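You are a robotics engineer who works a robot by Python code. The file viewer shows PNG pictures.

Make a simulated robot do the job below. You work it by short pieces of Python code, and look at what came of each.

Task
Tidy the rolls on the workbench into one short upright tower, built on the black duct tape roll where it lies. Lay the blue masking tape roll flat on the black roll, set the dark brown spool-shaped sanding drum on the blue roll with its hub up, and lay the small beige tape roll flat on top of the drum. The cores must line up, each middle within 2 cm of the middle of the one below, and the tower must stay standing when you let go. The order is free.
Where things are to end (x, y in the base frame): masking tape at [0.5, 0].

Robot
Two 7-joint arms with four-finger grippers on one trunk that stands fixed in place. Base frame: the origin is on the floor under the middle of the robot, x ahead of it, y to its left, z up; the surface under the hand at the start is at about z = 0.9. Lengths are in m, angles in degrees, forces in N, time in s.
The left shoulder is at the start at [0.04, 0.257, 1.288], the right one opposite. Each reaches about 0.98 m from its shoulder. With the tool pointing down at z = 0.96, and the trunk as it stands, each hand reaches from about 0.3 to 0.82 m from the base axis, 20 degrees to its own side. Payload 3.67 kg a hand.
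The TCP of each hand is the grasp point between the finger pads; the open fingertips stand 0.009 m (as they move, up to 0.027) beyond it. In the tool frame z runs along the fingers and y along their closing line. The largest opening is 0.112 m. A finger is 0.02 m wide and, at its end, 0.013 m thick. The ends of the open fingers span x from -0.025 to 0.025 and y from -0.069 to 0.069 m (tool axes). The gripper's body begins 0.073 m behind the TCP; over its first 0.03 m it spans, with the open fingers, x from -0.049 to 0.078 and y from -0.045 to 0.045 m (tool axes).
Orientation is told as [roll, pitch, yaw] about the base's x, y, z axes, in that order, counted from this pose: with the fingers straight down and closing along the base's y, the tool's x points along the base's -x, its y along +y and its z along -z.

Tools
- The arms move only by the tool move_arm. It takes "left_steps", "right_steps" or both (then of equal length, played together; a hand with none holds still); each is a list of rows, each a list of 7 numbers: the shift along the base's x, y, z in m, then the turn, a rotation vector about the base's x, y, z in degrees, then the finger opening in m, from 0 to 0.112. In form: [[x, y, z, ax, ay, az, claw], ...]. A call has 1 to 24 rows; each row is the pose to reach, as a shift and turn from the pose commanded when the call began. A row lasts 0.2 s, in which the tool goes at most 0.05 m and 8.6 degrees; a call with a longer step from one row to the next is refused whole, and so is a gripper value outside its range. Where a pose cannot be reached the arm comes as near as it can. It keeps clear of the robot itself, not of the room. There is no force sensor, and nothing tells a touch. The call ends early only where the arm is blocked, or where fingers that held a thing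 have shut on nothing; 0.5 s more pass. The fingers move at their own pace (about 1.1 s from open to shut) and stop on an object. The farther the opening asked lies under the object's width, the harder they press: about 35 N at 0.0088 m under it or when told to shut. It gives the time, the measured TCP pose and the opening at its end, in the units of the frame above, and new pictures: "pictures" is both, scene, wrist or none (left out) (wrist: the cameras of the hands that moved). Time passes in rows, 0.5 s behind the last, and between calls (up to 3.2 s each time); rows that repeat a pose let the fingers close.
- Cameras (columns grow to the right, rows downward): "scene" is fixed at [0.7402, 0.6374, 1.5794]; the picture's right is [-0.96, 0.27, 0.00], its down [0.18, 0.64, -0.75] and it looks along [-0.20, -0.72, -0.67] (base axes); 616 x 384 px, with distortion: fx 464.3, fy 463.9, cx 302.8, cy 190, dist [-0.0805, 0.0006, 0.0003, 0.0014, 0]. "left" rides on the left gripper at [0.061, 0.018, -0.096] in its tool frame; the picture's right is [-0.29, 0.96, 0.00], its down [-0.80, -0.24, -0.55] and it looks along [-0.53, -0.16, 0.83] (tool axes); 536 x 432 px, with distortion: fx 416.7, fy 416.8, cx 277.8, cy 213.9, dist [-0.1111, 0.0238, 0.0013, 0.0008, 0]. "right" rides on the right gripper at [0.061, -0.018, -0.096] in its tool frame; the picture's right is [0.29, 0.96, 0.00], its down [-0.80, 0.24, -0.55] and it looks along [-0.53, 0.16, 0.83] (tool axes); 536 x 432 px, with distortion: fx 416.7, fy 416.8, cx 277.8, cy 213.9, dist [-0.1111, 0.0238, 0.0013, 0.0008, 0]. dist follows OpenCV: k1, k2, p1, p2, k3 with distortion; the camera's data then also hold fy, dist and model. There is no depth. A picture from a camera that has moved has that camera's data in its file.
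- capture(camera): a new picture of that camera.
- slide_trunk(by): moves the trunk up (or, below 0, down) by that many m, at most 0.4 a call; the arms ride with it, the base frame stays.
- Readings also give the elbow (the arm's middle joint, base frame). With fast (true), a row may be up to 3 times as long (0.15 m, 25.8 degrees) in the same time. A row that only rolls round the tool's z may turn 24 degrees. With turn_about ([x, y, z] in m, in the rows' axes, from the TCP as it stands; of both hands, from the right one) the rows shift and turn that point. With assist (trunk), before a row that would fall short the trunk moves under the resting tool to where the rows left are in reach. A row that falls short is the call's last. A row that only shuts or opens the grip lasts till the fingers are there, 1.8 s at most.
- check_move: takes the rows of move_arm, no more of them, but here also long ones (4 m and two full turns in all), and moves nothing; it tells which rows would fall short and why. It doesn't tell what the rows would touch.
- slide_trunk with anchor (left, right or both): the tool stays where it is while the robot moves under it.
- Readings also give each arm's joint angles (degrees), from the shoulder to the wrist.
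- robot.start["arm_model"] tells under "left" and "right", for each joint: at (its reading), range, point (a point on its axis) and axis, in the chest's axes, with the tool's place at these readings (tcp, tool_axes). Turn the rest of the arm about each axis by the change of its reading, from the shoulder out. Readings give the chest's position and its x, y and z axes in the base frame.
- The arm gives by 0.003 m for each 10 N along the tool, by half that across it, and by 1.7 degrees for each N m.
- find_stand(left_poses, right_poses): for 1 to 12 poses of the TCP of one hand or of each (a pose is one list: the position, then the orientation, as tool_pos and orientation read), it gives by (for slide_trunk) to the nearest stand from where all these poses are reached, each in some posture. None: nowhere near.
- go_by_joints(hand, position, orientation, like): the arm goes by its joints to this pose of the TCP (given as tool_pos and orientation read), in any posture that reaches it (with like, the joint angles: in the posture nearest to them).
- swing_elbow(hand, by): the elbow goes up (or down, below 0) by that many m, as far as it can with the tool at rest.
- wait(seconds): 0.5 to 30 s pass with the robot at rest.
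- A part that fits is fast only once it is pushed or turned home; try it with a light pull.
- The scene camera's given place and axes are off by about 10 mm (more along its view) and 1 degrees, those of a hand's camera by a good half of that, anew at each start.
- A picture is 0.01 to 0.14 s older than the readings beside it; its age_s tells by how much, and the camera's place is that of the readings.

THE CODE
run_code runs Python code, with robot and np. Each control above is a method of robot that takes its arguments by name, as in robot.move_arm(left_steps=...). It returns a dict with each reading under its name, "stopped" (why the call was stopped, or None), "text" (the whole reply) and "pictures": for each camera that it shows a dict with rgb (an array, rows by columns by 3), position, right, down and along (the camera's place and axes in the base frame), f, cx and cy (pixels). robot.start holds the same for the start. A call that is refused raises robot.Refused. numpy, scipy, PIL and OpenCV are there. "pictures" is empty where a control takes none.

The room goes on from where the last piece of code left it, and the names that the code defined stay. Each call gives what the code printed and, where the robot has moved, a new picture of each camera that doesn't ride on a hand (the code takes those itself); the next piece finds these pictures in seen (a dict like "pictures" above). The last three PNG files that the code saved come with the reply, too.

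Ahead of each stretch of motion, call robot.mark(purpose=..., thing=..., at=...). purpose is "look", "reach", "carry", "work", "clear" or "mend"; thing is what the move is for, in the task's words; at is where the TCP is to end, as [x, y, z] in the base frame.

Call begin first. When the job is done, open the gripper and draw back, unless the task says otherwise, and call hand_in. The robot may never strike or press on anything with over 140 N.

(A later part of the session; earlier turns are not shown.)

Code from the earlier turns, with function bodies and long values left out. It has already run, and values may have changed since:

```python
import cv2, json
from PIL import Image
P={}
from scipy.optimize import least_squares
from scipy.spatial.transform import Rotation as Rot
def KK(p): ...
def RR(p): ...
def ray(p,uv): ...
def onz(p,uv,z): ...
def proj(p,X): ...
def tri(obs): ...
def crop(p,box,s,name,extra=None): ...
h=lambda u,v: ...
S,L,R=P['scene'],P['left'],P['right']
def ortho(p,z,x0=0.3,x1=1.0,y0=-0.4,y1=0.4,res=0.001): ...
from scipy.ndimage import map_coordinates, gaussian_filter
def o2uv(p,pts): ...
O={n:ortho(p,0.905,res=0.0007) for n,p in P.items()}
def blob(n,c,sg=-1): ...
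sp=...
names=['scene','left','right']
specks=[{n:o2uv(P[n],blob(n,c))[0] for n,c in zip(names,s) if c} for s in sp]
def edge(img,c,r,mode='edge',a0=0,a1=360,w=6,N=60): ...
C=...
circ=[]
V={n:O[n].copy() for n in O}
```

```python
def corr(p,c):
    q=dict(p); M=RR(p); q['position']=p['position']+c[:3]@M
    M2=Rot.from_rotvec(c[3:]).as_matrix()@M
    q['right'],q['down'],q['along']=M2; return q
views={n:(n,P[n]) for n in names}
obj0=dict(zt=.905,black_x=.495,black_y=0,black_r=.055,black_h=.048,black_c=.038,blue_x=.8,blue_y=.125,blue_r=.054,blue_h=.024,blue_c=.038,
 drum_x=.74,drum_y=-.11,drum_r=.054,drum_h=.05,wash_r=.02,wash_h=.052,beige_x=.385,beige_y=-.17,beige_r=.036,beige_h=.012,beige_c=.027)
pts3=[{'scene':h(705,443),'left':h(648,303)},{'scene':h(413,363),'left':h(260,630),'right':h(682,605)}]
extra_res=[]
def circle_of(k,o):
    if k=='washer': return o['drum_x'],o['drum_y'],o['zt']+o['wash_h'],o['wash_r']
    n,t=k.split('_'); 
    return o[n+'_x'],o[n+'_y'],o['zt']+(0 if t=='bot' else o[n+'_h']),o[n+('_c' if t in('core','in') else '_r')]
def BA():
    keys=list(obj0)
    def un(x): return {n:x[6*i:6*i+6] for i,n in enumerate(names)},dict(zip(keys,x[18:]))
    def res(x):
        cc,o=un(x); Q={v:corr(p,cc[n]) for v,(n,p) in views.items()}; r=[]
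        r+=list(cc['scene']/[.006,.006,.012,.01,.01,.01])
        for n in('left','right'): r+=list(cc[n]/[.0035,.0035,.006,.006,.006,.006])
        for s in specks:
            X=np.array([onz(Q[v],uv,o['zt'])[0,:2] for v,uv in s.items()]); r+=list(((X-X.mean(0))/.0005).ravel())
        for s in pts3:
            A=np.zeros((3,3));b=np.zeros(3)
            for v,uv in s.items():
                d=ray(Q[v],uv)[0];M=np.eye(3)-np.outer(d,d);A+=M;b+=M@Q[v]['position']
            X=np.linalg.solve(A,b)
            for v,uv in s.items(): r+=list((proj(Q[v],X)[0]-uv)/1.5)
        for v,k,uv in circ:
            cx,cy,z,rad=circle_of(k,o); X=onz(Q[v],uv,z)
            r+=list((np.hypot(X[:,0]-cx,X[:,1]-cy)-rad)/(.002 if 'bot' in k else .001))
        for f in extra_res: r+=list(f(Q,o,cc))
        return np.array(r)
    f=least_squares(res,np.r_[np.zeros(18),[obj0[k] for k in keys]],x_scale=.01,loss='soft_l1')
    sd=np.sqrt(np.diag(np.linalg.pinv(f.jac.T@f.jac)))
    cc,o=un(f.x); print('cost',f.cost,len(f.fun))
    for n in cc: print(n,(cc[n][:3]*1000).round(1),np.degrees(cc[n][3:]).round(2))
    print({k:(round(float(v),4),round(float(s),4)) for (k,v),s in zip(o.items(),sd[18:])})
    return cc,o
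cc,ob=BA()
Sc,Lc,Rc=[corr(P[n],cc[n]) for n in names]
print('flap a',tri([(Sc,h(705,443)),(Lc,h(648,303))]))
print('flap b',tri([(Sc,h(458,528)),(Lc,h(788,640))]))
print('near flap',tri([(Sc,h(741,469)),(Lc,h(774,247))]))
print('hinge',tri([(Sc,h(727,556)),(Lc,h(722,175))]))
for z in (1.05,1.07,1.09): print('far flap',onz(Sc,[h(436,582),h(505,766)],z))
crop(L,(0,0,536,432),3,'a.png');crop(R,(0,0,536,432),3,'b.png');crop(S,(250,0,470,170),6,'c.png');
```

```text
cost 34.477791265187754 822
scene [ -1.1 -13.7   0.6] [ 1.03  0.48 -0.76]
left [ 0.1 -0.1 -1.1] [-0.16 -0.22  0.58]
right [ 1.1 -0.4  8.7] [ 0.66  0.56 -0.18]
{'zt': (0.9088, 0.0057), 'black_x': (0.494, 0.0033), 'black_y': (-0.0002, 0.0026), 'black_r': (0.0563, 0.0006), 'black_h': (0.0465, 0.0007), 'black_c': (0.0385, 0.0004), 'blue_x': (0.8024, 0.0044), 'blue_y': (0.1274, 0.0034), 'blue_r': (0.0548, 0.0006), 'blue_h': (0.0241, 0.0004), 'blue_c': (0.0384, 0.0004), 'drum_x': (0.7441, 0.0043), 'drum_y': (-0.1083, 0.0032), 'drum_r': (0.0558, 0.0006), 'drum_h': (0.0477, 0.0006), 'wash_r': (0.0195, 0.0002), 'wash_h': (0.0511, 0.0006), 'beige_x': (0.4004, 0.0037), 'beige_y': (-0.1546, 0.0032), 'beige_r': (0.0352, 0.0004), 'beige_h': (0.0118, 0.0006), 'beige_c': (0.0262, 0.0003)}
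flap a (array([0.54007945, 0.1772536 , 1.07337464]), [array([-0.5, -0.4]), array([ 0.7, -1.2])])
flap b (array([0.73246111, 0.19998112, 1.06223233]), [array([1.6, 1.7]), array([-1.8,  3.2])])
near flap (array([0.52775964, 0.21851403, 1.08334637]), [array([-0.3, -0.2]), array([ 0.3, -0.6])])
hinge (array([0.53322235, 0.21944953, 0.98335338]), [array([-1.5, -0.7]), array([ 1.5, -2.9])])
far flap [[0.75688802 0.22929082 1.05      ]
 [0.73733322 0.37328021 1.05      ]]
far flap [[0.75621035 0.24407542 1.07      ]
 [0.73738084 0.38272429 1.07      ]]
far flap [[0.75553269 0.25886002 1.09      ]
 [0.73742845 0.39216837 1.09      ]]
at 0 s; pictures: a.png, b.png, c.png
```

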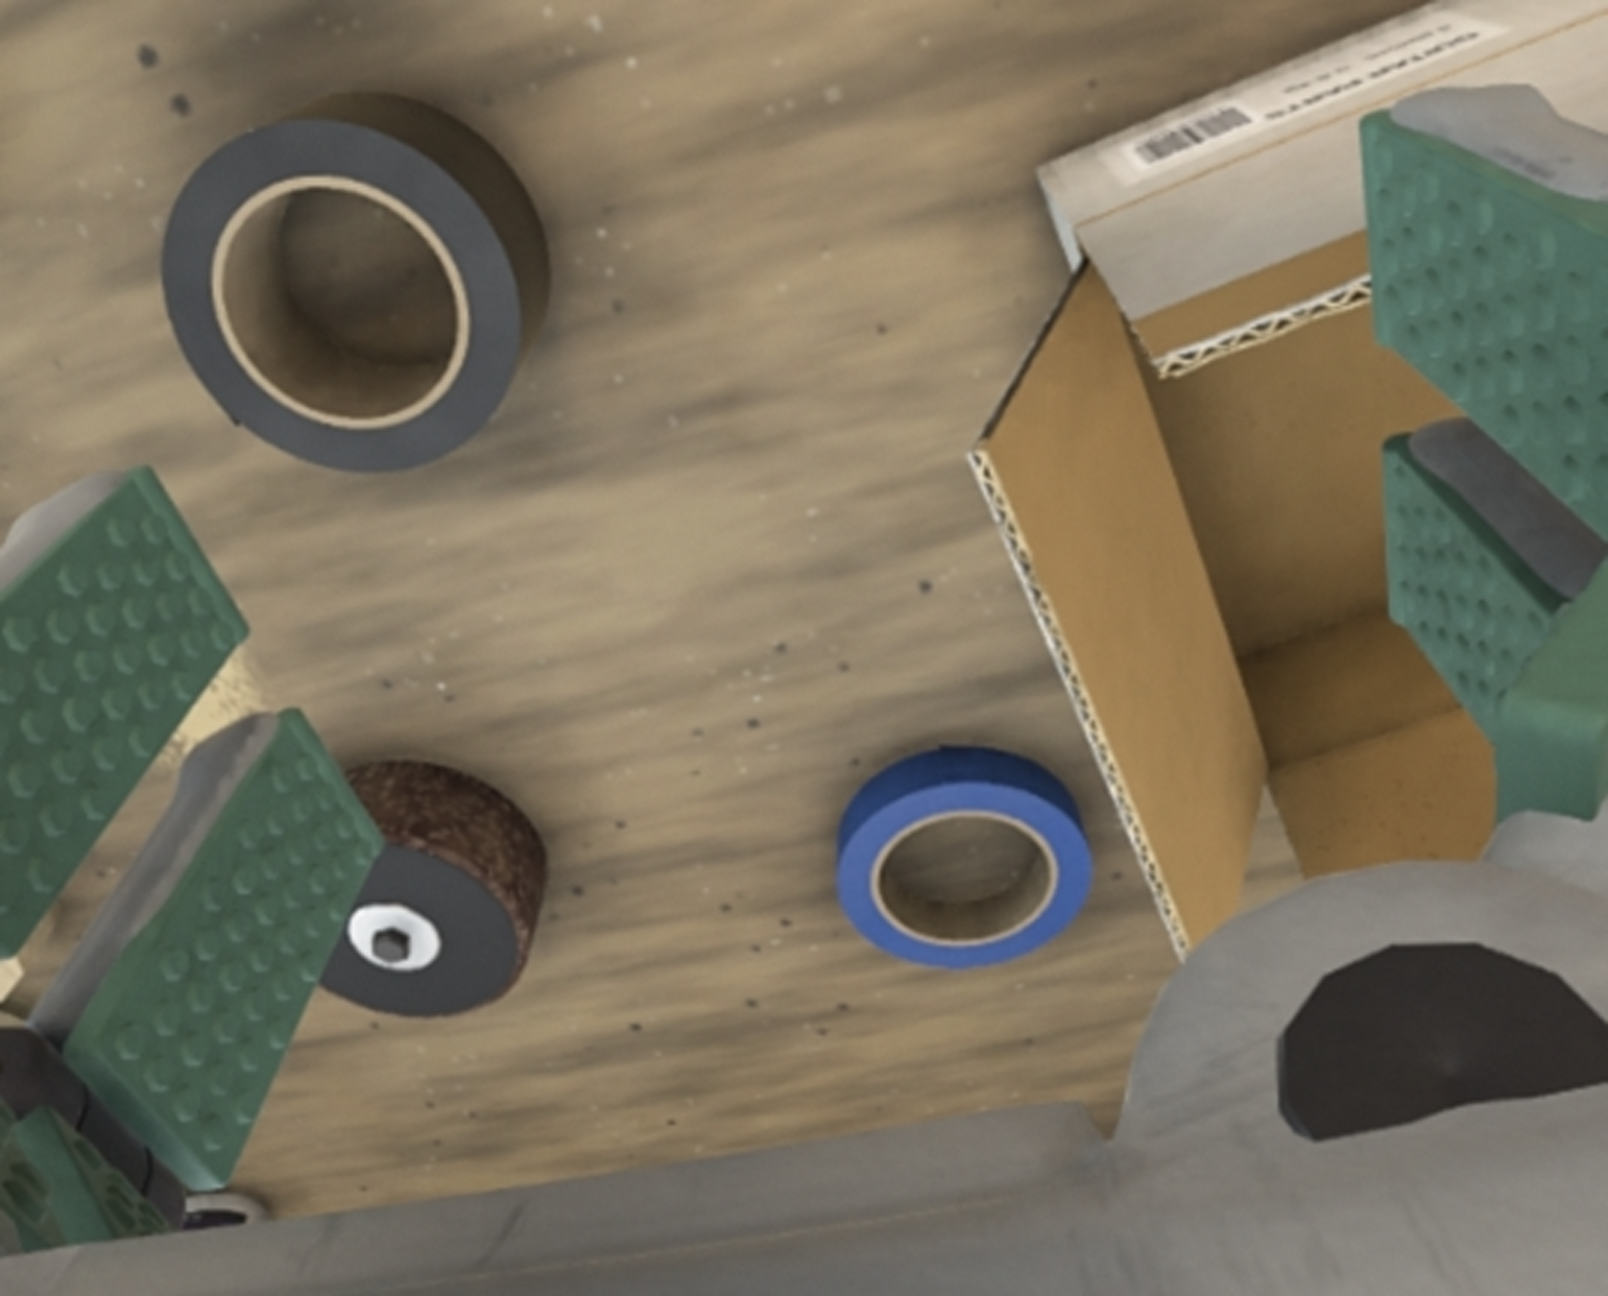

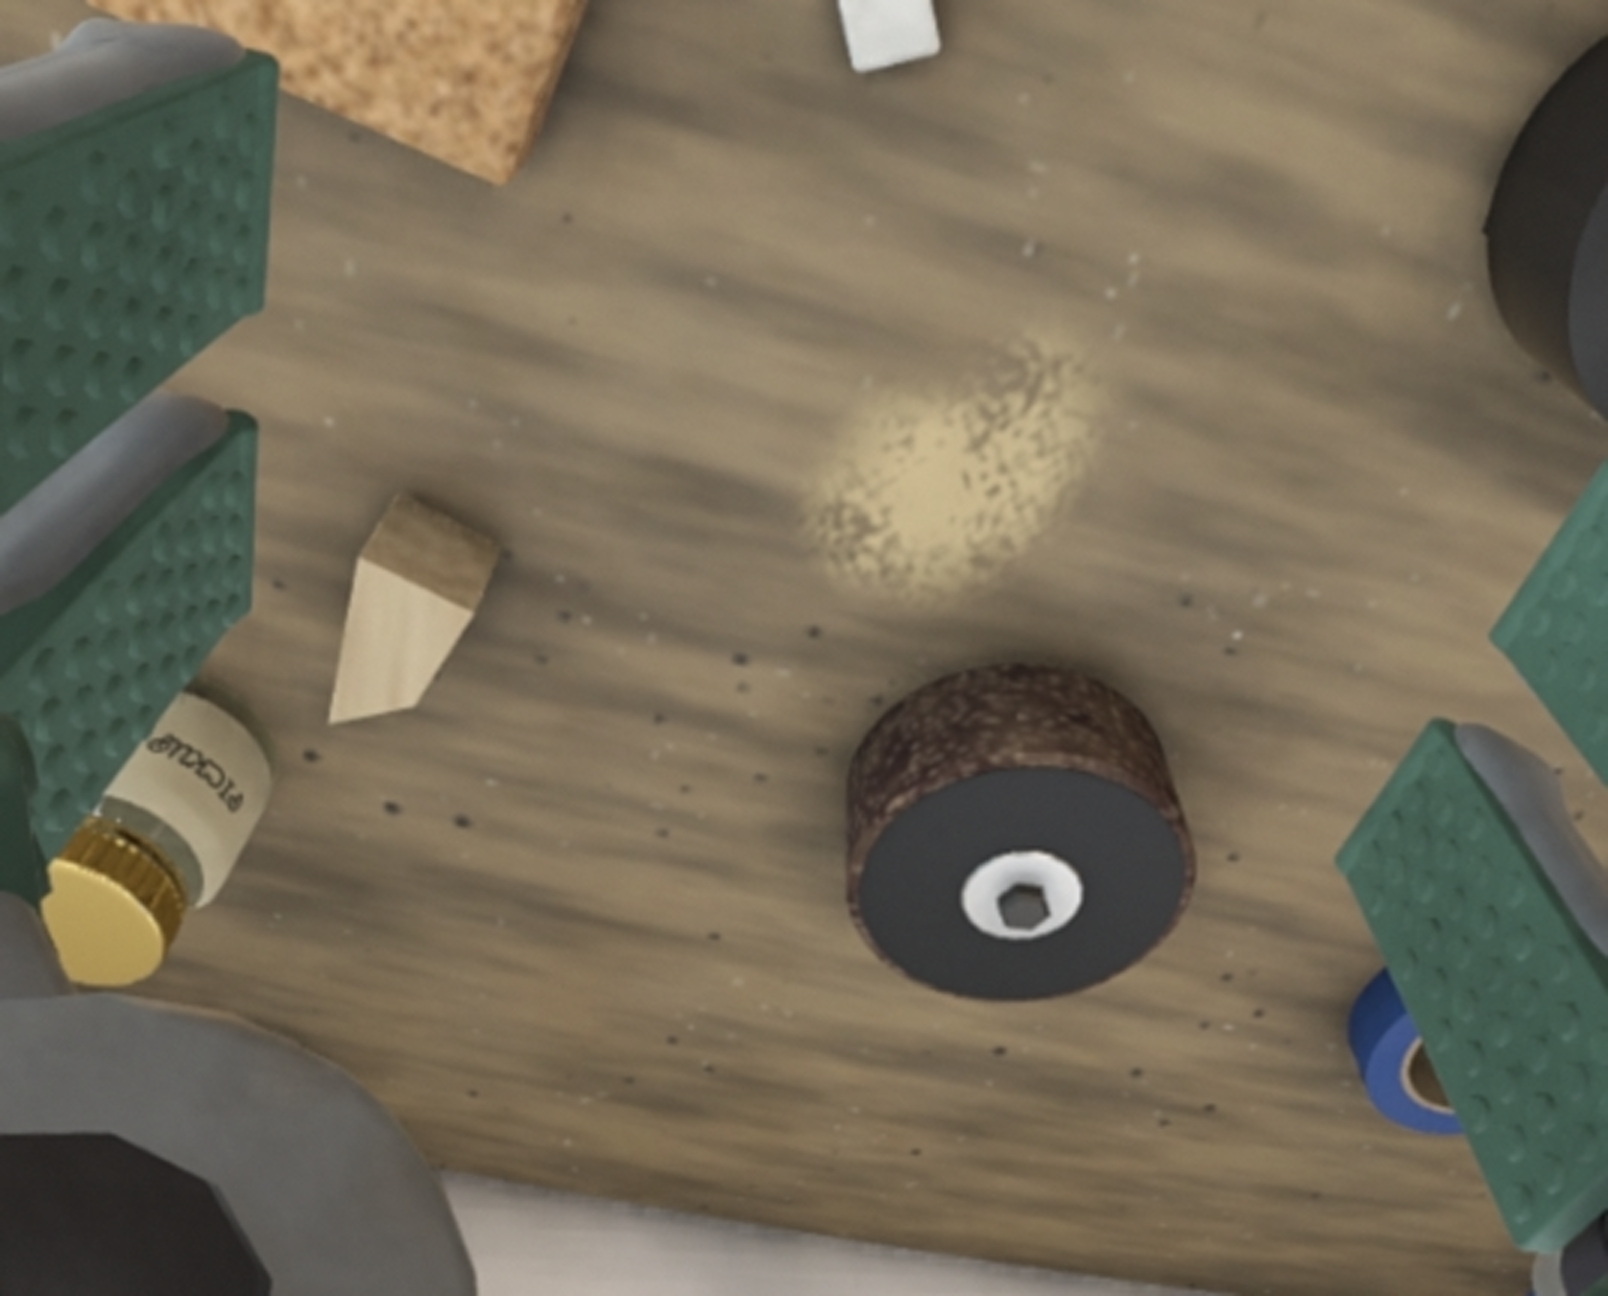

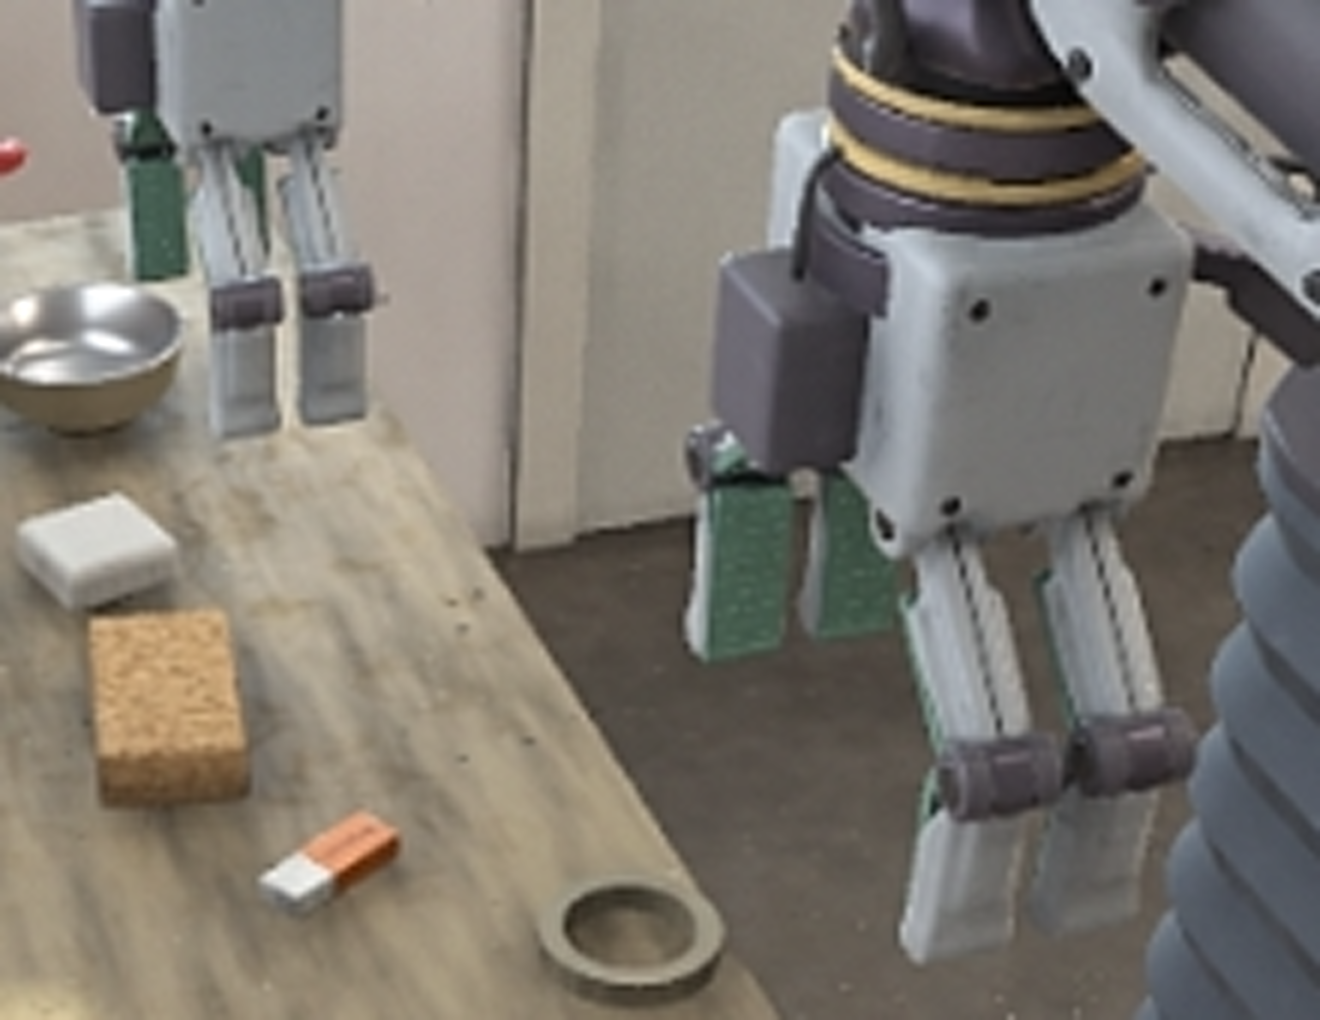

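```python
R0=np.diag([-1.,1,-1])
def Rtool(rpy): return Rot.from_euler('xyz',rpy,degrees=True).as_matrix()@R0
st=robot.start
def T(st,hand): return np.array(st[hand+'_tool_pos']),Rtool(st[hand+'_orientation'])
t3=lambda u,v:((u-1)/3,(v-1)/3)
s6=lambda u,v:(250+(u-2.5)/6,(v-2.5)/6)
fing=[('left','left',-1,[(2,t3(150,464)),(1,t3(250,632)),(-1,t3(298,708)),(-2,t3(384,846))]),
('left','left',1,[(2,t3(1362,115)),(1,t3(1376,341)),(-1,t3(1382,438)),(-2,t3(1391,619))]),
('right','right',-1,[(2,t3(278,57)),(1,t3(266,309)),(-1,t3(258,417)),(-2,t3(251,612))]),
('right','right',1,[(1,t3(1489,637)),(-1,t3(1433,717)),(-2,t3(1335,861))]),
('scene','left',-1,[(-2,s6(703,663)),(-1,s6(783,652)),(1,s6(816,641))]),
('scene','right',-1,[(-2,s6(135,282)),(-1,s6(187,277))])]
obj0.update(fo=.025,fi=.005,fz=.009,fy=.056)
def fres(Q,o,cc):
    r=[(o['fo']-.025)/.0007,(o['fi']-.005)/.0007,(o['fz']-.009)/.0006,(o['fy']-.056)/.0003]
    for v,hand,sy,l in fing:
        p,M=T(robot.start,hand)
        for k,uv in l:
            X=p+M@[np.sign(k)*(o['fo'] if abs(k)==2 else o['fi']),sy*o['fy'],o['fz']]
            r+=list((proj(Q[v],X)[0]-uv)/(0.8 if v=='scene' else 1.2))
    return r
extra_res=[fres]
cc,ob=BA()
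print(np.round(fres({v:corr(p,cc[n]) for v,(n,p) in views.items()},ob,cc),1))
cmd={'left':(np.array(st['left_tool_pos']),Rot.identity()),'right':(np.array(st['right_tool_pos']),Rot.identity())}
def row(hand,pos,rpy,w):
    p0,r0=cmd[hand]; r=rpy if isinstance(rpy,Rot) else Rot.from_euler('xyz',rpy,degrees=True)
    return [float(v) for v in (*(np.array(pos)-p0),*(r*r0.inv()).as_rotvec(degrees=True),w)]
for pitch,yaw in[(-10,-8),(-14,-8),(-17,-8),(-20,-8)]:
    ty=np.array([-np.sin(np.radians(yaw)),np.cos(np.radians(yaw))]);g=np.array([ob['blue_x'],ob['blue_y']])-.041*ty
    r=robot.check_move(left_steps=[row('left',[.66,.08,1.15],[0,pitch,yaw],.05),row('left',[g[0]-.01,g[1],1.0],[0,pitch,yaw],.05),row('left',[g[0]-.005,g[1],.94],[0,pitch,yaw],.05)])
    print(pitch,yaw,r['text'])
```

```text
cost 45.190958040385105 866
scene [ -8.   -8.3 -16.3] [ 1.14  0.63 -0.65]
left [4.8 3.4 2.1] [-0.12 -0.33  0.69]
right [-7.   3.6 15.1] [ 0.71  0.5  -0.07]
{'zt': (0.8988, 0.001), 'black_x': (0.5022, 0.0005), 'black_y': (-0.0007, 0.0004), 'black_r': (0.0575, 0.0002), 'black_h': (0.0478, 0.0005), 'black_c': (0.0393, 0.0001), 'blue_x': (0.8173, 0.001), 'blue_y': (0.1306, 0.0005), 'blue_r': (0.056, 0.0002), 'blue_h': (0.0248, 0.0003), 'blue_c': (0.0392, 0.0001), 'drum_x': (0.7584, 0.0008), 'drum_y': (-0.1106, 0.0005), 'drum_r': (0.057, 0.0003), 'drum_h': (0.0488, 0.0004), 'wash_r': (0.0199, 0.0001), 'wash_h': (0.0523, 0.0003), 'beige_x': (0.407, 0.0007), 'beige_y': (-0.1586, 0.001), 'beige_r': (0.036, 0.0003), 'beige_h': (0.012, 0.0006), 'beige_c': (0.0268, 0.0002), 'fo': (0.0251, 0.0002), 'fi': (0.005, 0.0001), 'fz': (0.0091, 0.0006), 'fy': (0.0562, 0.0003)}
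[ 0.1 -0.   0.1  0.8 -0.8 -0.4  0.3  0.1  0.1 -0.2  0.2 -0.9 -0.3  0.1
  0.3  0.4  0.2  0.9  0.1 -0.5  0.7 -0.4 -0.6  0.1  0.2  0.3  0.1 -0.8
 -0.4  0.5 -0.   0.5 -0.5  0.1  0.6 -0.8 -0.2 -1.2  0.6 -0.3 -0.2  0.6
  0.2 -0. ]
-10 -8 every row is in reach
-14 -8 every row is in reach
-17 -8 every row is in reach
-20 -8 every row is in reach
at 0 s; pictures: scene
```

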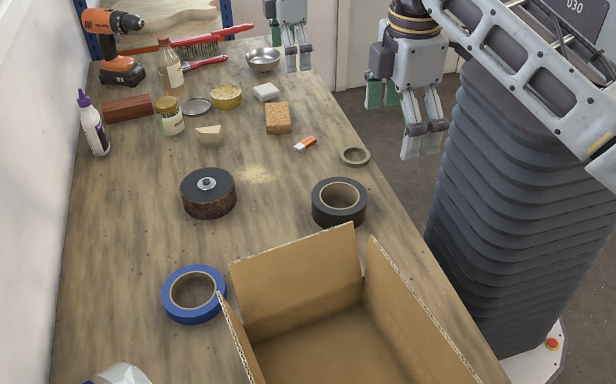

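```python
Sc,Lc,Rc=[corr(P[n],cc[n]) for n in names]
print('flap a',tri([(Sc,h(705,443)),(Lc,h(648,303))]))
print('near flap',tri([(Sc,h(741,469)),(Lc,h(774,247))]))
print('flap b',onz(Sc,h(458,528),1.068),'far flap',onz(Sc,h(436,582),1.075))
print('bolt top',tri([(Lc,t3(391,945)),(Rc,t3(1023,908)),(Sc,h(413,362.5))]))
AM=robot.start['arm_model']
def FK(hand,q):
    m=AM[hand]; Tm=np.eye(4); pts=[]
    for i in range(7):
        a=np.array(m['axis'][i]);p=np.array(m['point'][i]); pts.append((Tm@np.r_[p,1])[:3])
        Ri=Rot.from_rotvec(a/np.linalg.norm(a)*np.radians(q[i]-m['at'][i])).as_matrix()
        Ti=np.eye(4);Ti[:3,:3]=Ri;Ti[:3,3]=p-Ri@p;Tm=Tm@Ti
    return np.array(pts),(Tm@np.r_[m['tcp'],1])[:3]
for e in (2,10,20,30,40,50,60):
    q=list(AM['left']['at']);q[3]=e;pts,_=FK('left',q);print(e,np.linalg.norm(pts[5]-pts[1]).round(4))
for pitch,yaw in[(0,-8),(-5,-8),(-10,-8),(-14,-8),(-17,-8),(-14,-15)]:
    ty=np.array([-np.sin(np.radians(yaw)),np.cos(np.radians(yaw))]);g=np.array([ob['blue_x'],ob['blue_y']])-.042*ty
    M=Rtool([0,pitch,yaw]);tcp=np.r_[g,.909]-.026*M[:,2];w=tcp-.2215*M[:,2]
    r=robot.check_move(left_steps=[row('left',[.66,.08,1.15],[0,pitch,yaw],.05),row('left',tcp+[0,0,.06],[0,pitch,yaw],.05),row('left',tcp,[0,pitch,yaw],.05)])
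    print(pitch,yaw,tcp.round(3),w.round(3),np.linalg.norm(w-[.04,.256,1.287]).round(3),r['text'])
```

```text
flap a (array([0.54854554, 0.18076792, 1.06757229]), [array([-0.5, -0.4]), array([ 0.6, -1.2])])
near flap (array([0.5357995 , 0.22285336, 1.07778673]), [array([-0.3, -0.2]), array([ 0.3, -0.6])])
flap b [[0.74715309 0.21030688 1.068     ]] far flap [[0.76909755 0.25762171 1.075     ]]
bolt top (array([ 0.757778  , -0.11051517,  0.95647698]), [array([-0.4,  0.2]), array([ 0.6, -0.5]), array([-0.3,  0. ])])
2 0.7521
10 0.7538
20 0.7509
30 0.7423
40 0.728
50 0.7083
60 0.6832
0 -8 [0.811 0.089 0.935] [0.811 0.089 1.156] 0.8 left hand would fall short: row 2, 3 (row 2: the arm is stretched; short by 0.054 m and 0.0 degrees; no clear posture reaches the last pose from here; it does with the tool turned by [-4.0, -30.0, 0.0] degrees about the base axes; with assist the robot looks for a place from which the rows are in reach)
-5 -8 [0.809 0.089 0.935] [0.79  0.092 1.156] 0.779 left hand would fall short: row 2, 3 (row 2: the arm is stretched; short by 0.022 m and 0.0 degrees; no clear posture reaches the last pose from here; it does with the tool turned by [-4.0, -30.0, 0.0] degrees about the base axes; with assist the robot looks for a place from which the rows are in reach)
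-10 -8 [0.807 0.09  0.935] [0.769 0.095 1.153] 0.758 left hand would fall short: row 3 (row 3: the arm is stretched; short by 0.01 m and 0.0 degrees; the last pose is in reach with the trunk moved by -0.05 m; with assist the robot looks for a place from which the rows are in reach)
-14 -8 [0.805 0.09  0.934] [0.752 0.097 1.149] 0.743 every row is in reach
-17 -8 [0.804 0.09  0.934] [0.74  0.099 1.146] 0.731 every row is in reach
-14 -15 [0.8   0.092 0.934] [0.749 0.106 1.149] 0.737 every row is in reach
at 0 s; pictures: scene
```

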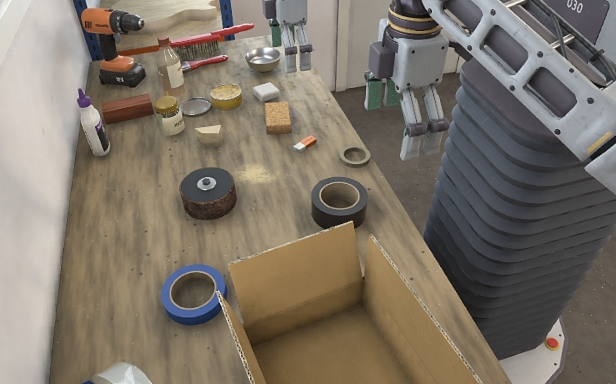

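```python
from math import comb
from scipy.spatial.transform import Slerp
def bez(ctrl,n=400):
    c=np.array(ctrl,float);d=len(c)-1;t=np.linspace(0,1,n)[:,None]
    return sum(comb(d,i)*t**i*(1-t)**(d-i)*c[i] for i in range(d+1))
width={'left':.112,'right':.112}
def plan(hand,ctrl,rpy,w,N,rot_span=(0,.9),w_span=(0,.8),curve=None):
    p0,r0=cmd[hand]; B=bez([p0]+list(ctrl)) if curve is None else curve
    s=np.r_[0,np.cumsum(np.linalg.norm(np.diff(B,axis=0),axis=1))]
    t=(np.arange(N)+.5)/N; v=np.minimum(1,np.minimum(t,1-t)/.28)+.05; u=np.cumsum(v)/v.sum()
    r1=r0 if rpy is None else Rot.from_euler('xyz',rpy,degrees=True)
    sl=Slerp([0,1],Rot.concatenate([r0,r1])); f=lambda a,sp:float(np.clip((a-sp[0])/(sp[1]-sp[0]),0,1))
    out=[]
    for a in u:
        pos=np.array([np.interp(a*s[-1],s,B[:,k]) for k in range(3)])
        out.append((pos,sl(f(a,rot_span)),width[hand]+(w-width[hand])*f(a,w_span)))
    return out
def go(pictures='both',**plans):
    global st
    kw={hand+'_steps':[row(hand,*q) for q in pl] for hand,pl in plans.items()}
    if pictures: kw['pictures']=pictures
    st=robot.move_arm(**kw)
    for hand,pl in plans.items(): cmd[hand]=(np.array(pl[-1][0]),pl[-1][1]); width[hand]=pl[-1][2]
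    print('stopped',st['stopped']);print(st['text']); return st
def chk(**plans): print(robot.check_move(**{hand+'_steps':[row(hand,*q) for q in pl] for hand,pl in plans.items()})['text'])
def save(p,name,s=2): Image.fromarray(p['rgb']).resize((p['rgb'].shape[1]*s,p['rgb'].shape[0]*s),Image.LANCZOS).save(name)
rpyB=[0,-15,-10]; pre=[.797,.091,.99]
pl=plan('left',[[.62,.07,1.215],[.775,.085,1.13],pre],rpyB,.054,14)
for q in pl: print(q[0].round(3),round(q[2],3))
chk(left=pl)
robot.mark(purpose='reach',thing='blue masking tape roll',at=[.803,.09,.935])
s1=go(left=pl)
save(s1['pictures']['left'],'a.png',3)
```

```text
[0.487 0.159 1.227] 0.111
[0.502 0.15  1.225] 0.108
[0.526 0.137 1.221] 0.103
[0.56  0.121 1.213] 0.097
[0.599 0.108 1.2  ] 0.09
[0.637 0.098 1.184] 0.083
[0.673 0.091 1.163] 0.076
[0.708 0.088 1.138] 0.069
[0.739 0.086 1.108] 0.062
[0.765 0.087 1.074] 0.055
[0.783 0.089 1.041] 0.054
[0.792 0.09  1.014] 0.054
[0.796 0.091 0.997] 0.054
[0.797 0.091 0.99 ] 0.054
every row is in reach
stopped None
clock: 3.9
left_tool_pos: [0.796, 0.0905, 0.9895]
left_orientation: [0.2, -14.8, -10.0]
left_grip_width: 0.0548
left_joint angles: [83.1, 12.5, -88.9, 47.0, 78.6, -71.5, 26.0]
left_elbow: [0.3887, 0.3039, 1.2443]
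right_tool_pos: [0.5389, -0.2319, 1.1546]
right_orientation: [0.2, 0.1, 0.0]
right_grip_width: 0.1121
right_joint angles: [91.9, 54.6, -79.6, 107.0, -85.5, 101.0, -127.0]
right_elbow: [0.2713, -0.5228, 1.3013]
left joints allow a turn about the tool's z of: [190.0, -150.0]
trunk travel left (down, up): [-0.409, 0.105]
chest position: [0.0073, -0.0015, 1.2854]
chest axes: [[1.0, 0.0, -0.0055], [0.0, 1.0, 0.0009], [0.0055, -0.0009, 1.0]]
at 4 s; pictures: scene, a.png
```

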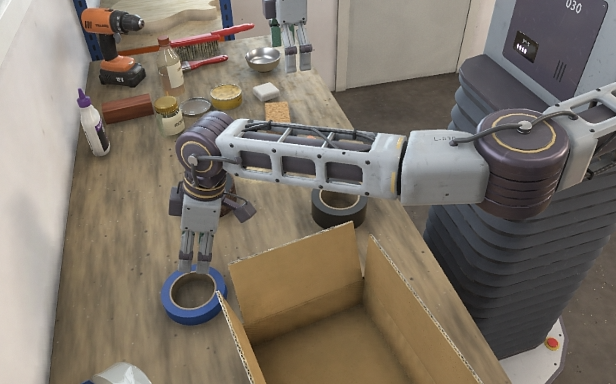

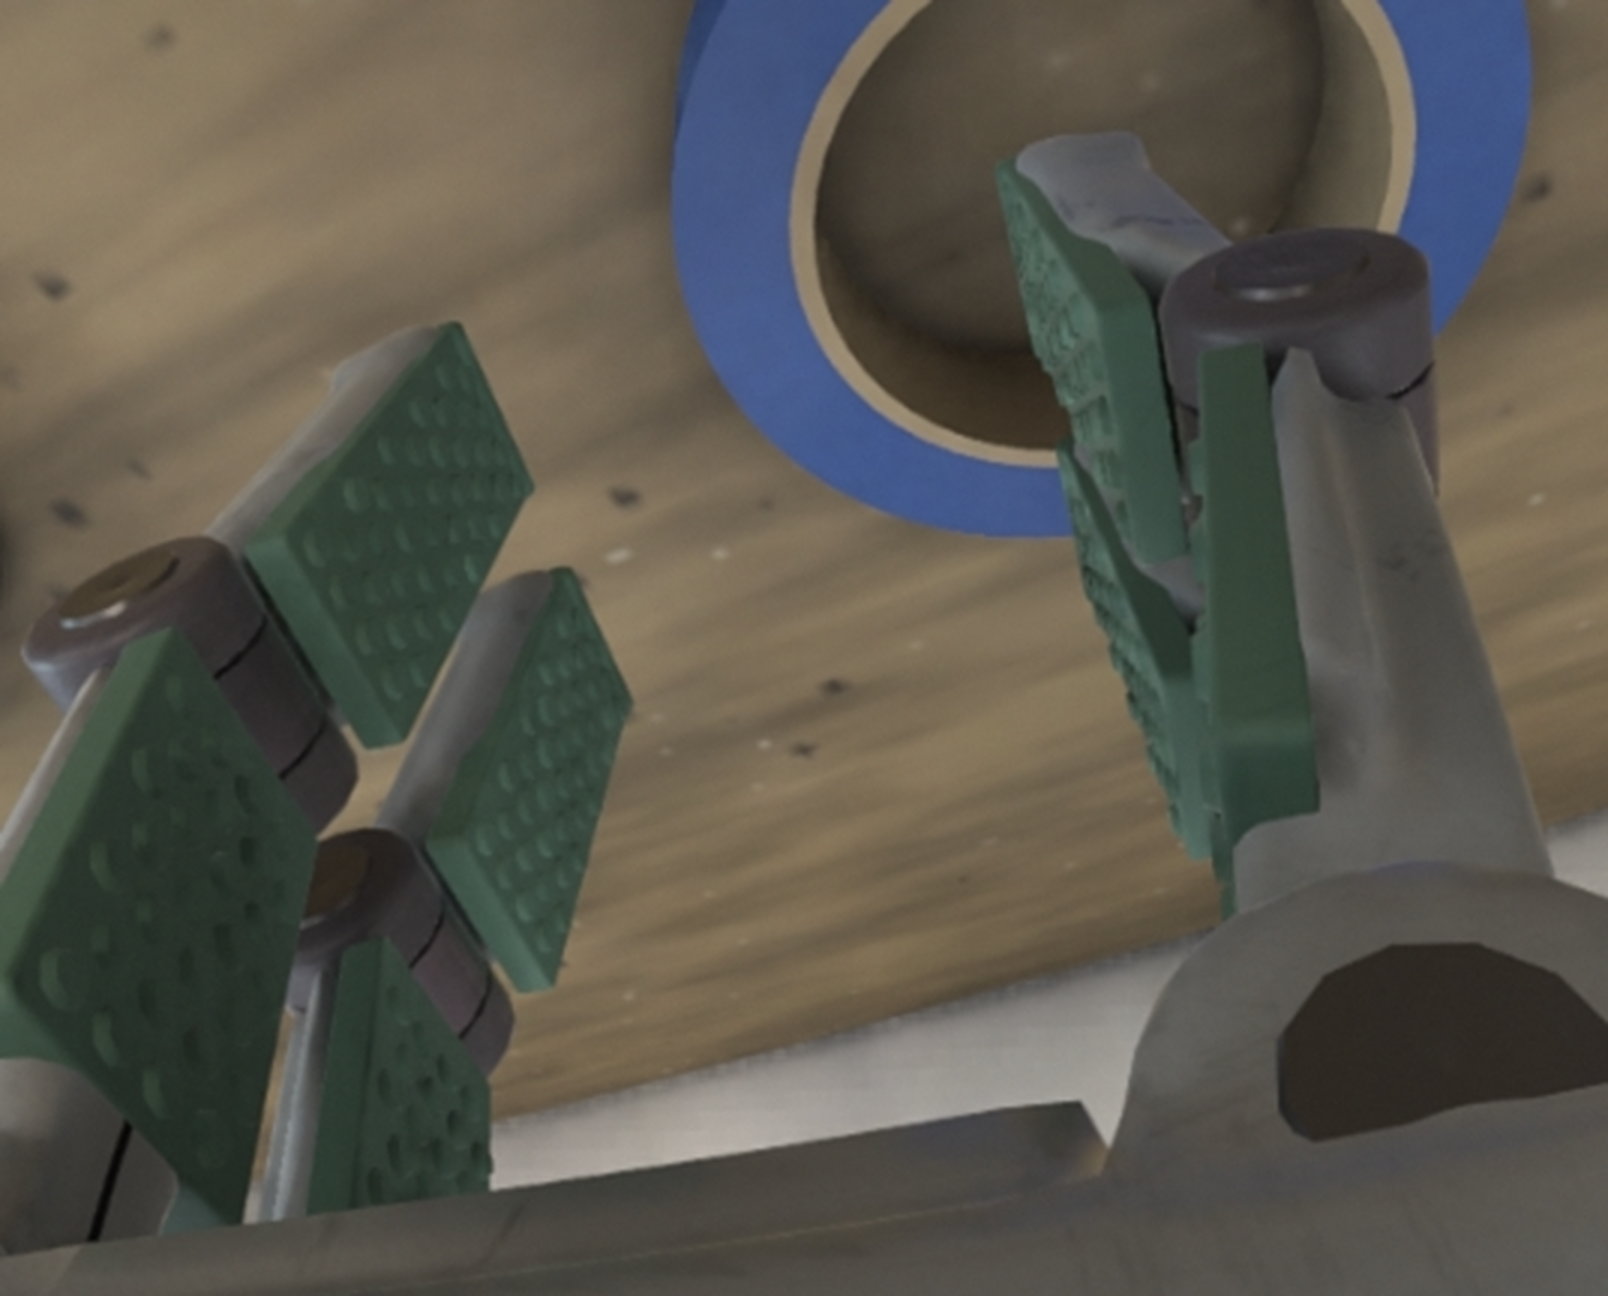

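```python
def ring(cx,cy,z,r,a0=0,a1=360,N=120):
    a=np.radians(np.linspace(a0,a1,N,endpoint=False));return np.c_[cx+r*np.cos(a),cy+r*np.sin(a),np.full(N,z)]
def wedge(p,cx,cy,z,r,mode='edge',a0=0,a1=360,w=.004,N=60):
    res=.0003;H=r+.015
    im=ortho(p,z,cx-H,cx+H,cy-H,cy+H,res); c=H/res
    pts,q=edge(im,(c,c),r/res,mode,a0+90,a1+90,w=w/res,N=N)
    W=np.c_[cx+H-pts[:,1]*res,cy+H-pts[:,0]*res,np.full(len(pts),z)]
    uv=proj(p,W);hh,ww=p['rgb'].shape[:2];ok=(uv[:,0]>4)&(uv[:,0]<ww-4)&(uv[:,1]>4)&(uv[:,1]<hh-4)
    print('circle',round(cx+H-q[1]*res,4),round(cy+H-q[0]*res,4),'r',round(q[2]*res,4),ok.sum())
    return uv[ok]
L1=s1['pictures']['left'];L1c=corr(L1,cc['left'])
e1=wedge(L1c,*circle_of('blue_core',ob),'ridge');e2=wedge(L1c,*circle_of('blue_top',ob))
views['L1']=('left',L1);circ+=[('L1','blue_core',e1),('L1','blue_top',e2)]
for i,uv in [(5,(624,496)),(6,(67,513))]: print(i,onz(L1c,t3(*uv),ob['zt']),onz(Lc,specks[i]['left'],ob['zt']))
for i,s in enumerate(specks):
    if 'left' in s: print(i,(proj(L1c,onz(Lc,s['left'],ob['zt']))[0]*3+1).round())
def tipfit(pc,s,hand,l):
    p,M=T(s,hand)
    def r(x): return np.concatenate([proj(pc,p+M@[np.sign(k)*(.025 if abs(k)==2 else .005),sy*x[0]+x[2],x[1]])[0]-uv for sy,k,uv in l])
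    f=least_squares(r,[.02,.02,0]);print('half,ext,off',f.x.round(4),f.fun.round(1))
tipfit(L1c,s1,'left',[(-1,2,t3(458,320)),(-1,1,t3(535,489)),(-1,-1,t3(571,566)),(-1,-2,t3(634,705)),(1,2,t3(995,160)),(1,-1,t3(1056,440))])
crop(L1c,(0,0,536,432),3,'a.png',[e1,e2])
```

```text
circle 0.8174 0.132 r 0.0395 31
circle 0.8179 0.132 r 0.0562 29
5 [[0.84528959 0.0398714  0.89883392]] [[0.84523289 0.0386508  0.89883392]]
6 [[ 0.79857237 -0.0491728   0.89883392]] [[0.82801676 0.01422231 0.89883392]]
0 [830. 689.]
1 [798. 750.]
2 [614. 715.]
3 [387. 808.]
4 [554. 964.]
5 [618. 498.]
6 [448. 486.]
7 [ 46. 289.]
8 [ 190. 1006.]
9 [ 103. 1002.]
10 [-105.  891.]
14 [597488. 492500.]
15 [1529.  189.]
16 [1275.  695.]
17 [ 64. 515.]
18 [-855. -135.]
half,ext,off [0.0277 0.0242 0.0022] [ 0.1 -0.1  0.1  0.1 -0.3 -0.  -0.  -0.5  0.1  0.4  0.   0.3]
at 4 s; pictures: a.png
```

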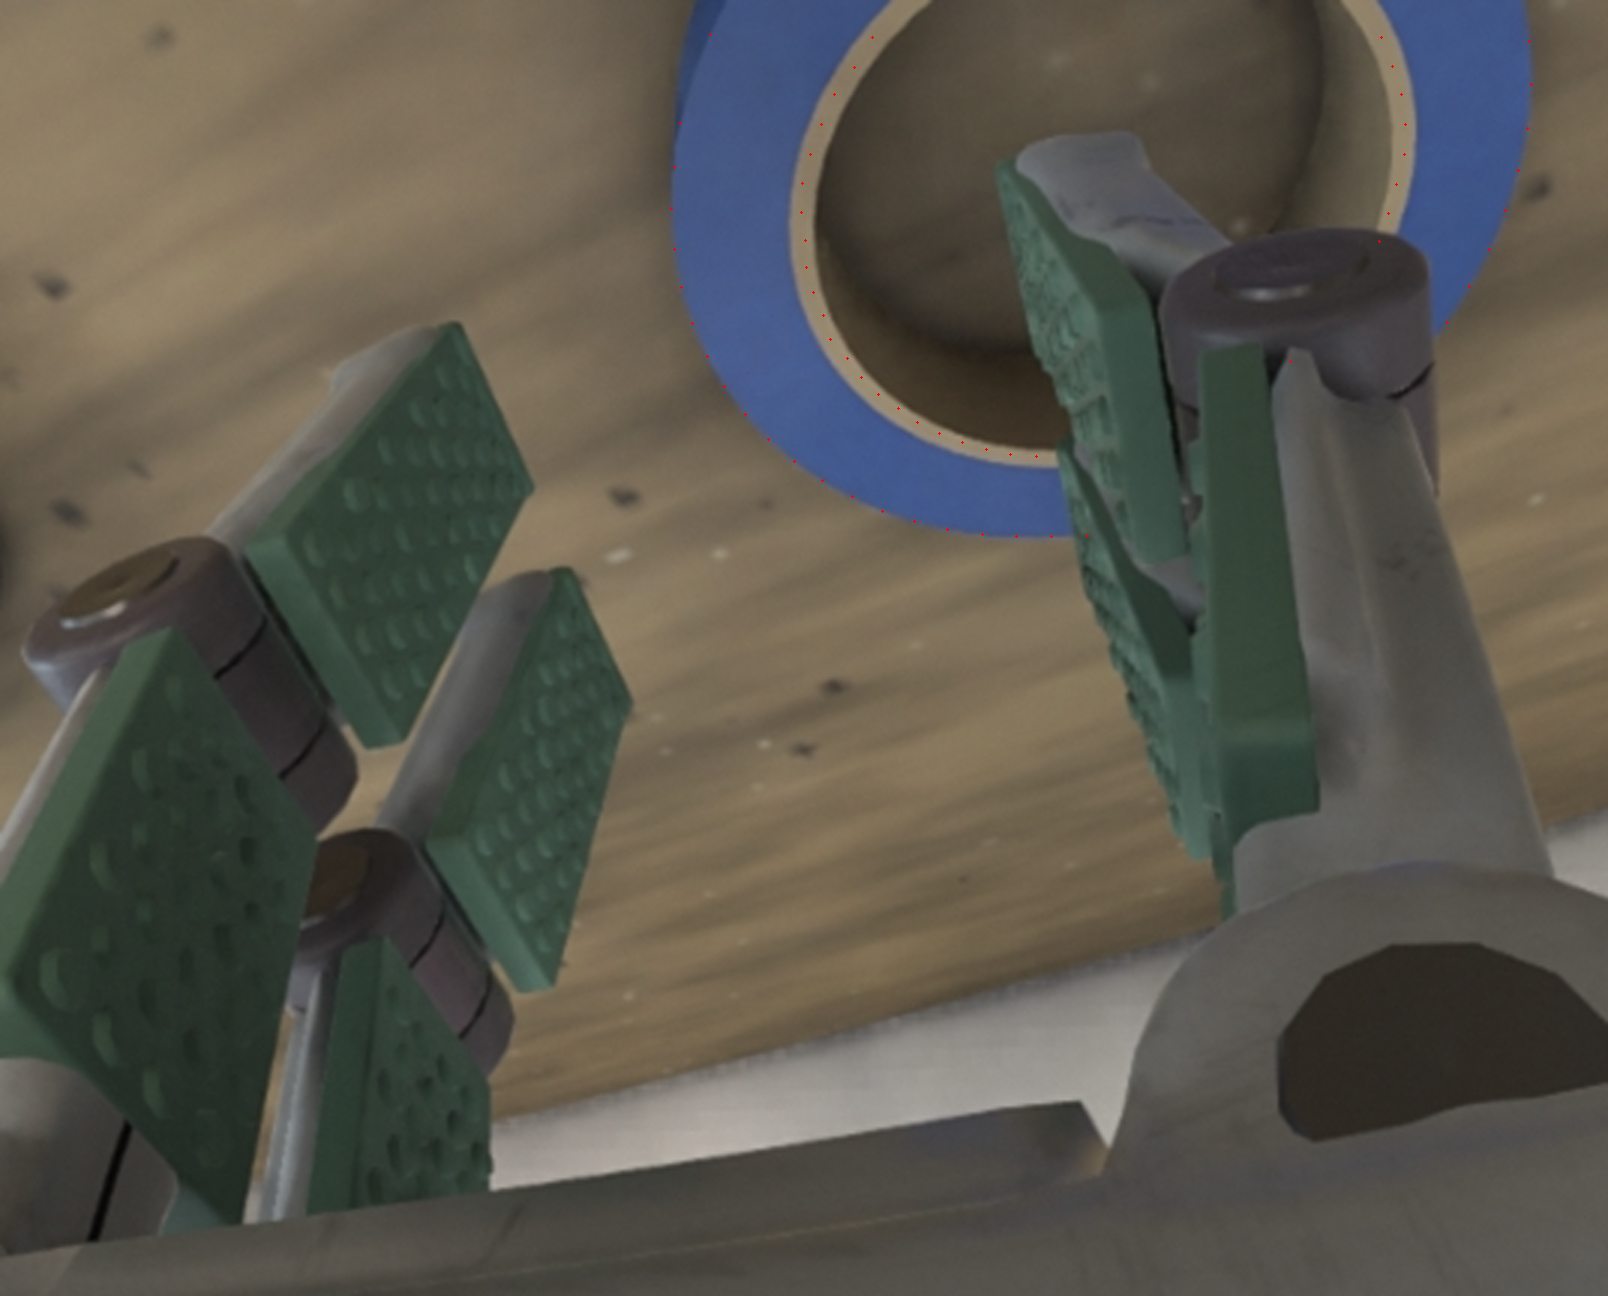

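```python
for i,uv in [(0,(834,687)),(1,(803,749)),(5,(624,496)),(7,(52,286)),(15,(1537,187)),(17,(67,513))]: specks[i]['L1']=np.array(t3(*uv))
cc,ob=BA()
L1c=corr(L1,cc['left'])
tl=[(-1,2,t3(458,320)),(-1,1,t3(535,489)),(-1,-1,t3(571,566)),(-1,-2,t3(634,705)),(1,2,t3(995,160)),(1,-1,t3(1056,440))]
tipfit(L1c,s1,'left',tl)
for p,s in((L,robot.start),(L1,s1)):
    t,M=T(s,'left');print((M.T@(p['position']-t)).round(4),(RR(p)@M).round(3).tolist())
t,M=T(robot.start,'right');print((M.T@(R['position']-t)).round(4),(RR(R)@M).round(3).tolist())
r=robot.capture(camera='left');print(r['text'],r['pictures']['left']['position'],L1['position'])
crop(seen['scene'],(140,150,290,340),6,'b.png');
```

```text
cost 52.91366000986167 938
scene [ -7.4  -7.4 -16.8] [ 1.13  0.68 -0.57]
left [4.4 3.3 2.2] [-0.12 -0.47  0.77]
right [-7.1  3.5 15.4] [0.78 0.41 0.02]
{'zt': (0.8987, 0.0008), 'black_x': (0.5025, 0.0004), 'black_y': (-0.0003, 0.0004), 'black_r': (0.0575, 0.0001), 'black_h': (0.0478, 0.0005), 'black_c': (0.0393, 0.0001), 'blue_x': (0.8174, 0.0006), 'blue_y': (0.1318, 0.0002), 'blue_r': (0.0561, 0.0001), 'blue_h': (0.025, 0.0003), 'blue_c': (0.0393, 0.0001), 'drum_x': (0.7589, 0.0005), 'drum_y': (-0.1097, 0.0003), 'drum_r': (0.0571, 0.0003), 'drum_h': (0.0486, 0.0004), 'wash_r': (0.0199, 0.0001), 'wash_h': (0.0522, 0.0002), 'beige_x': (0.4076, 0.0007), 'beige_y': (-0.1584, 0.001), 'beige_r': (0.036, 0.0003), 'beige_h': (0.012, 0.0006), 'beige_c': (0.0268, 0.0002), 'fo': (0.025, 0.0002), 'fi': (0.005, 0.0001), 'fz': (0.0091, 0.0006), 'fy': (0.0561, 0.0003)}
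half,ext,off [0.0277 0.0243 0.0021] [ 0.2 -0.2  0.1  0.  -0.3 -0.1 -0.2 -0.5  0.3  0.6 -0.   0.5]
[ 0.0594  0.0169 -0.0957] [[-0.287, 0.958, -0.0], [-0.797, -0.239, -0.555], [-0.531, -0.159, 0.832]]
[ 0.0593  0.0195 -0.0971] [[-0.29, 0.957, 0.001], [-0.797, -0.241, -0.555], [-0.531, -0.161, 0.832]]
[ 0.0625 -0.0172 -0.097 ] [[0.287, 0.958, 0.0], [-0.798, 0.239, -0.554], [-0.53, 0.159, 0.833]]
taken [0.7184 0.1236 1.0683] [0.7184 0.1236 1.0683]
at 4 s; pictures: b.png
```

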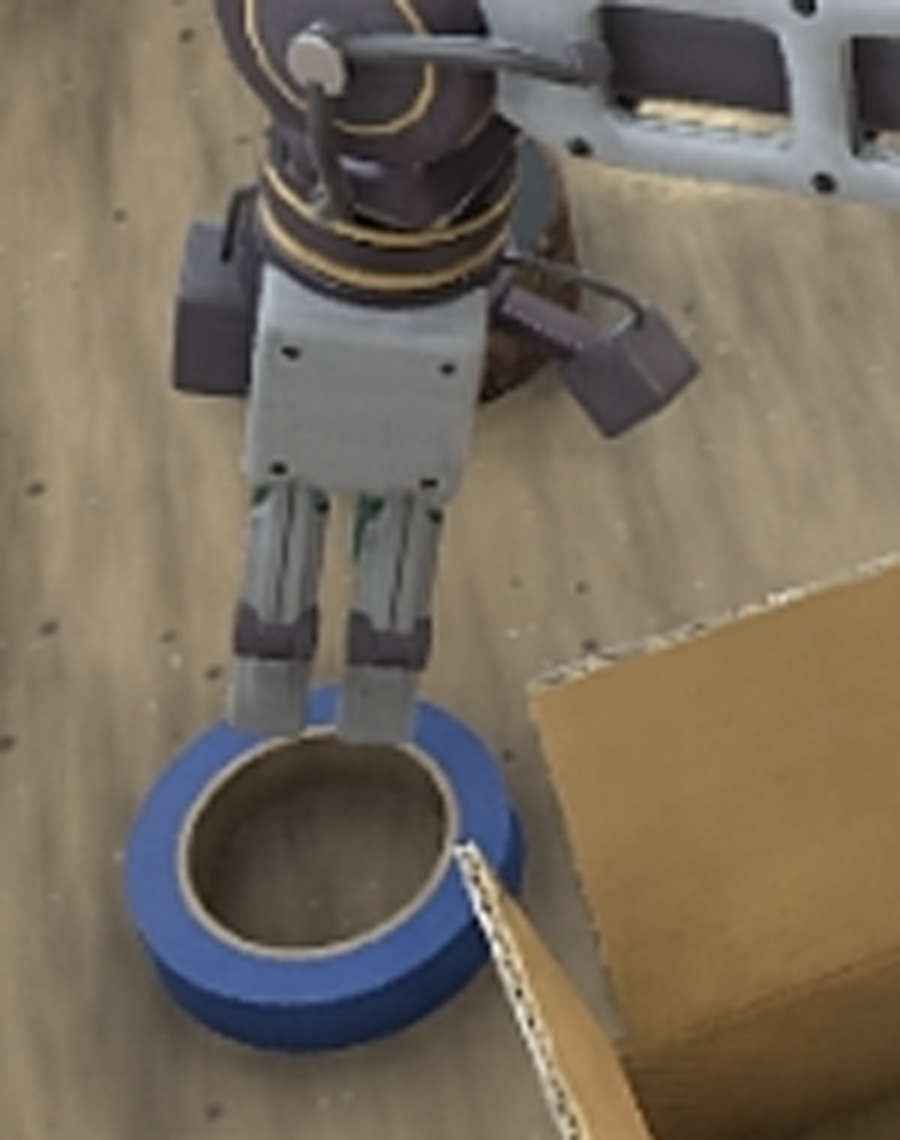

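```python
def orthon(M):
    u,_,v=np.linalg.svd(np.array(M));return u@v
def mount(hand):
    s=1 if hand=='left' else -1
    q=dict(P[hand]);q['position']=np.array([.061,.018*s,-.096])
    q['right'],q['down'],q['along']=orthon([[-.2875*s,.9578,0],[-.7972,-.2393*s,-.5545],[-.531,-.1594*s,.8322]]);return q
def toolpose(p,hand):
    m=mount(hand);M=RR(p).T@RR(m);return p['position']-M@m['position'],M
def fres(Q,o,cc):
    r=[(o['fo']-.025)/.0004,(o['fi']-.005)/.0005,(o['fz']-.009)/.0004,(o['fy']-.056)/.0003]
    for v,hand,sy,l in fing:
        for k,uv in l:
            X=np.array([np.sign(k)*(o['fo'] if abs(k)==2 else o['fi']),sy*o['fy'],o['fz']])
            if v=='scene':
                p,M=toolpose(Q['_'+hand],hand); r+=list((proj(Q[v],p+M@X)[0]-uv)/.8)
            else: r+=list((proj(corr(mount(hand),cc[hand]),X)[0]-uv)/.8)
    return r
extra_res=[fres]
def BA():
    keys=list(obj0); vs=[v for v in views if views[v][0]!='scene']; n0=18+6*len(vs)
    def un(x):
        cc={n:x[6*i:6*i+6] for i,n in enumerate(names)}; Q={}
        for v,(n,p) in views.items():
            if v in vs: i=vs.index(v); p=corr(p,x[18+6*i:24+6*i]); Q['_'+v]=p
            Q[v]=corr(p,cc[n])
        return cc,dict(zip(keys,x[n0:])),Q
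    def res(x):
        cc,o,Q=un(x); r=[]
        r+=list(cc['scene']/[.007,.007,.014,.012,.012,.012])
        for n in('left','right'): r+=list(cc[n]/[.004,.004,.008,.007,.007,.007])
        r+=list(x[18:n0]/np.tile([.0007]*3+[.0015]*3,len(vs)))
        for s in specks:
            X=np.array([onz(Q[v],uv,o['zt'])[0,:2] for v,uv in s.items()]); r+=list(((X-X.mean(0))/.0004).ravel())
        for s in pts3:
            X,e=tri([(Q[v],uv) for v,uv in s.items()])
            for v,uv in s.items(): r+=list((proj(Q[v],X)[0]-uv)/1.5)
        for v,k,uv in circ:
            cx,cy,z,rad=circle_of(k,o); X=onz(Q[v],uv,z)
            r+=list((np.hypot(X[:,0]-cx,X[:,1]-cy)-rad)/(.002 if 'bot' in k else .0007))
        for f in extra_res: r+=list(f(Q,o,cc))
        return np.array(r)
    f=least_squares(res,np.r_[np.concatenate([cc[n] for n in names]),np.zeros(n0-18),[ob.get(k,obj0[k]) for k in keys]],x_scale=.01,loss='soft_l1')
    sd=np.sqrt(np.diag(np.linalg.pinv(f.jac.T@f.jac)))
    c2,o,Q=un(f.x); print('cost',f.cost,len(f.fun))
    for n in c2: print(n,(c2[n][:3]*1000).round(1),np.degrees(c2[n][3:]).round(2))
    for v in vs: print(v,'tcp',toolpose(Q['_'+v],views[v][0])[0].round(4))
    print({k:(round(float(v),4),round(float(s),4)) for (k,v),s in zip(o.items(),sd[n0:])})
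    return c2,o,Q
cc,ob,Q=BA()
def tipfit(hand,l):
    pc=corr(mount(hand),cc[hand])
    def r(x): return np.concatenate([proj(pc,[np.sign(k)*(.025 if abs(k)==2 else .005),sy*x[0]+x[2],x[1]])[0]-uv for sy,k,uv in l])
    f=least_squares(r,[.02,.02,0]);print('half,ext,off',f.x.round(4),f.fun.round(1))
tipfit('left',tl)
```

```text
cost 71.81774244905316 956
scene [ -9.8  -8.3 -14.1] [ 1.11  0.56 -0.76]
left [4.5 4.7 3.4] [-0.07 -0.25  0.63]
right [-5.5  3.2 13.6] [ 0.66  0.66 -0.18]
left tcp [0.4823 0.1627 1.2274]
right tcp [ 0.5384 -0.2306  1.1558]
L1 tcp [0.7966 0.0903 0.991 ]
{'zt': (0.9, 0.001), 'black_x': (0.5031, 0.0007), 'black_y': (-0.0007, 0.0007), 'black_r': (0.0573, 0.0002), 'black_h': (0.0476, 0.0004), 'black_c': (0.0392, 0.0001), 'blue_x': (0.8175, 0.0009), 'blue_y': (0.1294, 0.0009), 'blue_r': (0.0559, 0.0002), 'blue_h': (0.0248, 0.0003), 'blue_c': (0.0392, 0.0001), 'drum_x': (0.7582, 0.0009), 'drum_y': (-0.1109, 0.0007), 'drum_r': (0.057, 0.0003), 'drum_h': (0.0487, 0.0004), 'wash_r': (0.0199, 0.0001), 'wash_h': (0.0523, 0.0002), 'beige_x': (0.4079, 0.0009), 'beige_y': (-0.158, 0.0011), 'beige_r': (0.0359, 0.0002), 'beige_h': (0.012, 0.0006), 'beige_c': (0.0267, 0.0001), 'fo': (0.0251, 0.0002), 'fi': (0.005, 0.0001), 'fz': (0.009, 0.0004), 'fy': (0.0562, 0.0003)}
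half,ext,off [ 0.0277  0.0255 -0.    ] [ 0.1 -0.2  0.1  0.1 -0.3 -0.1 -0.  -0.5  0.2  0.3  0.   0.4]
at 4 s; pictures: none, as the robot has not moved
```

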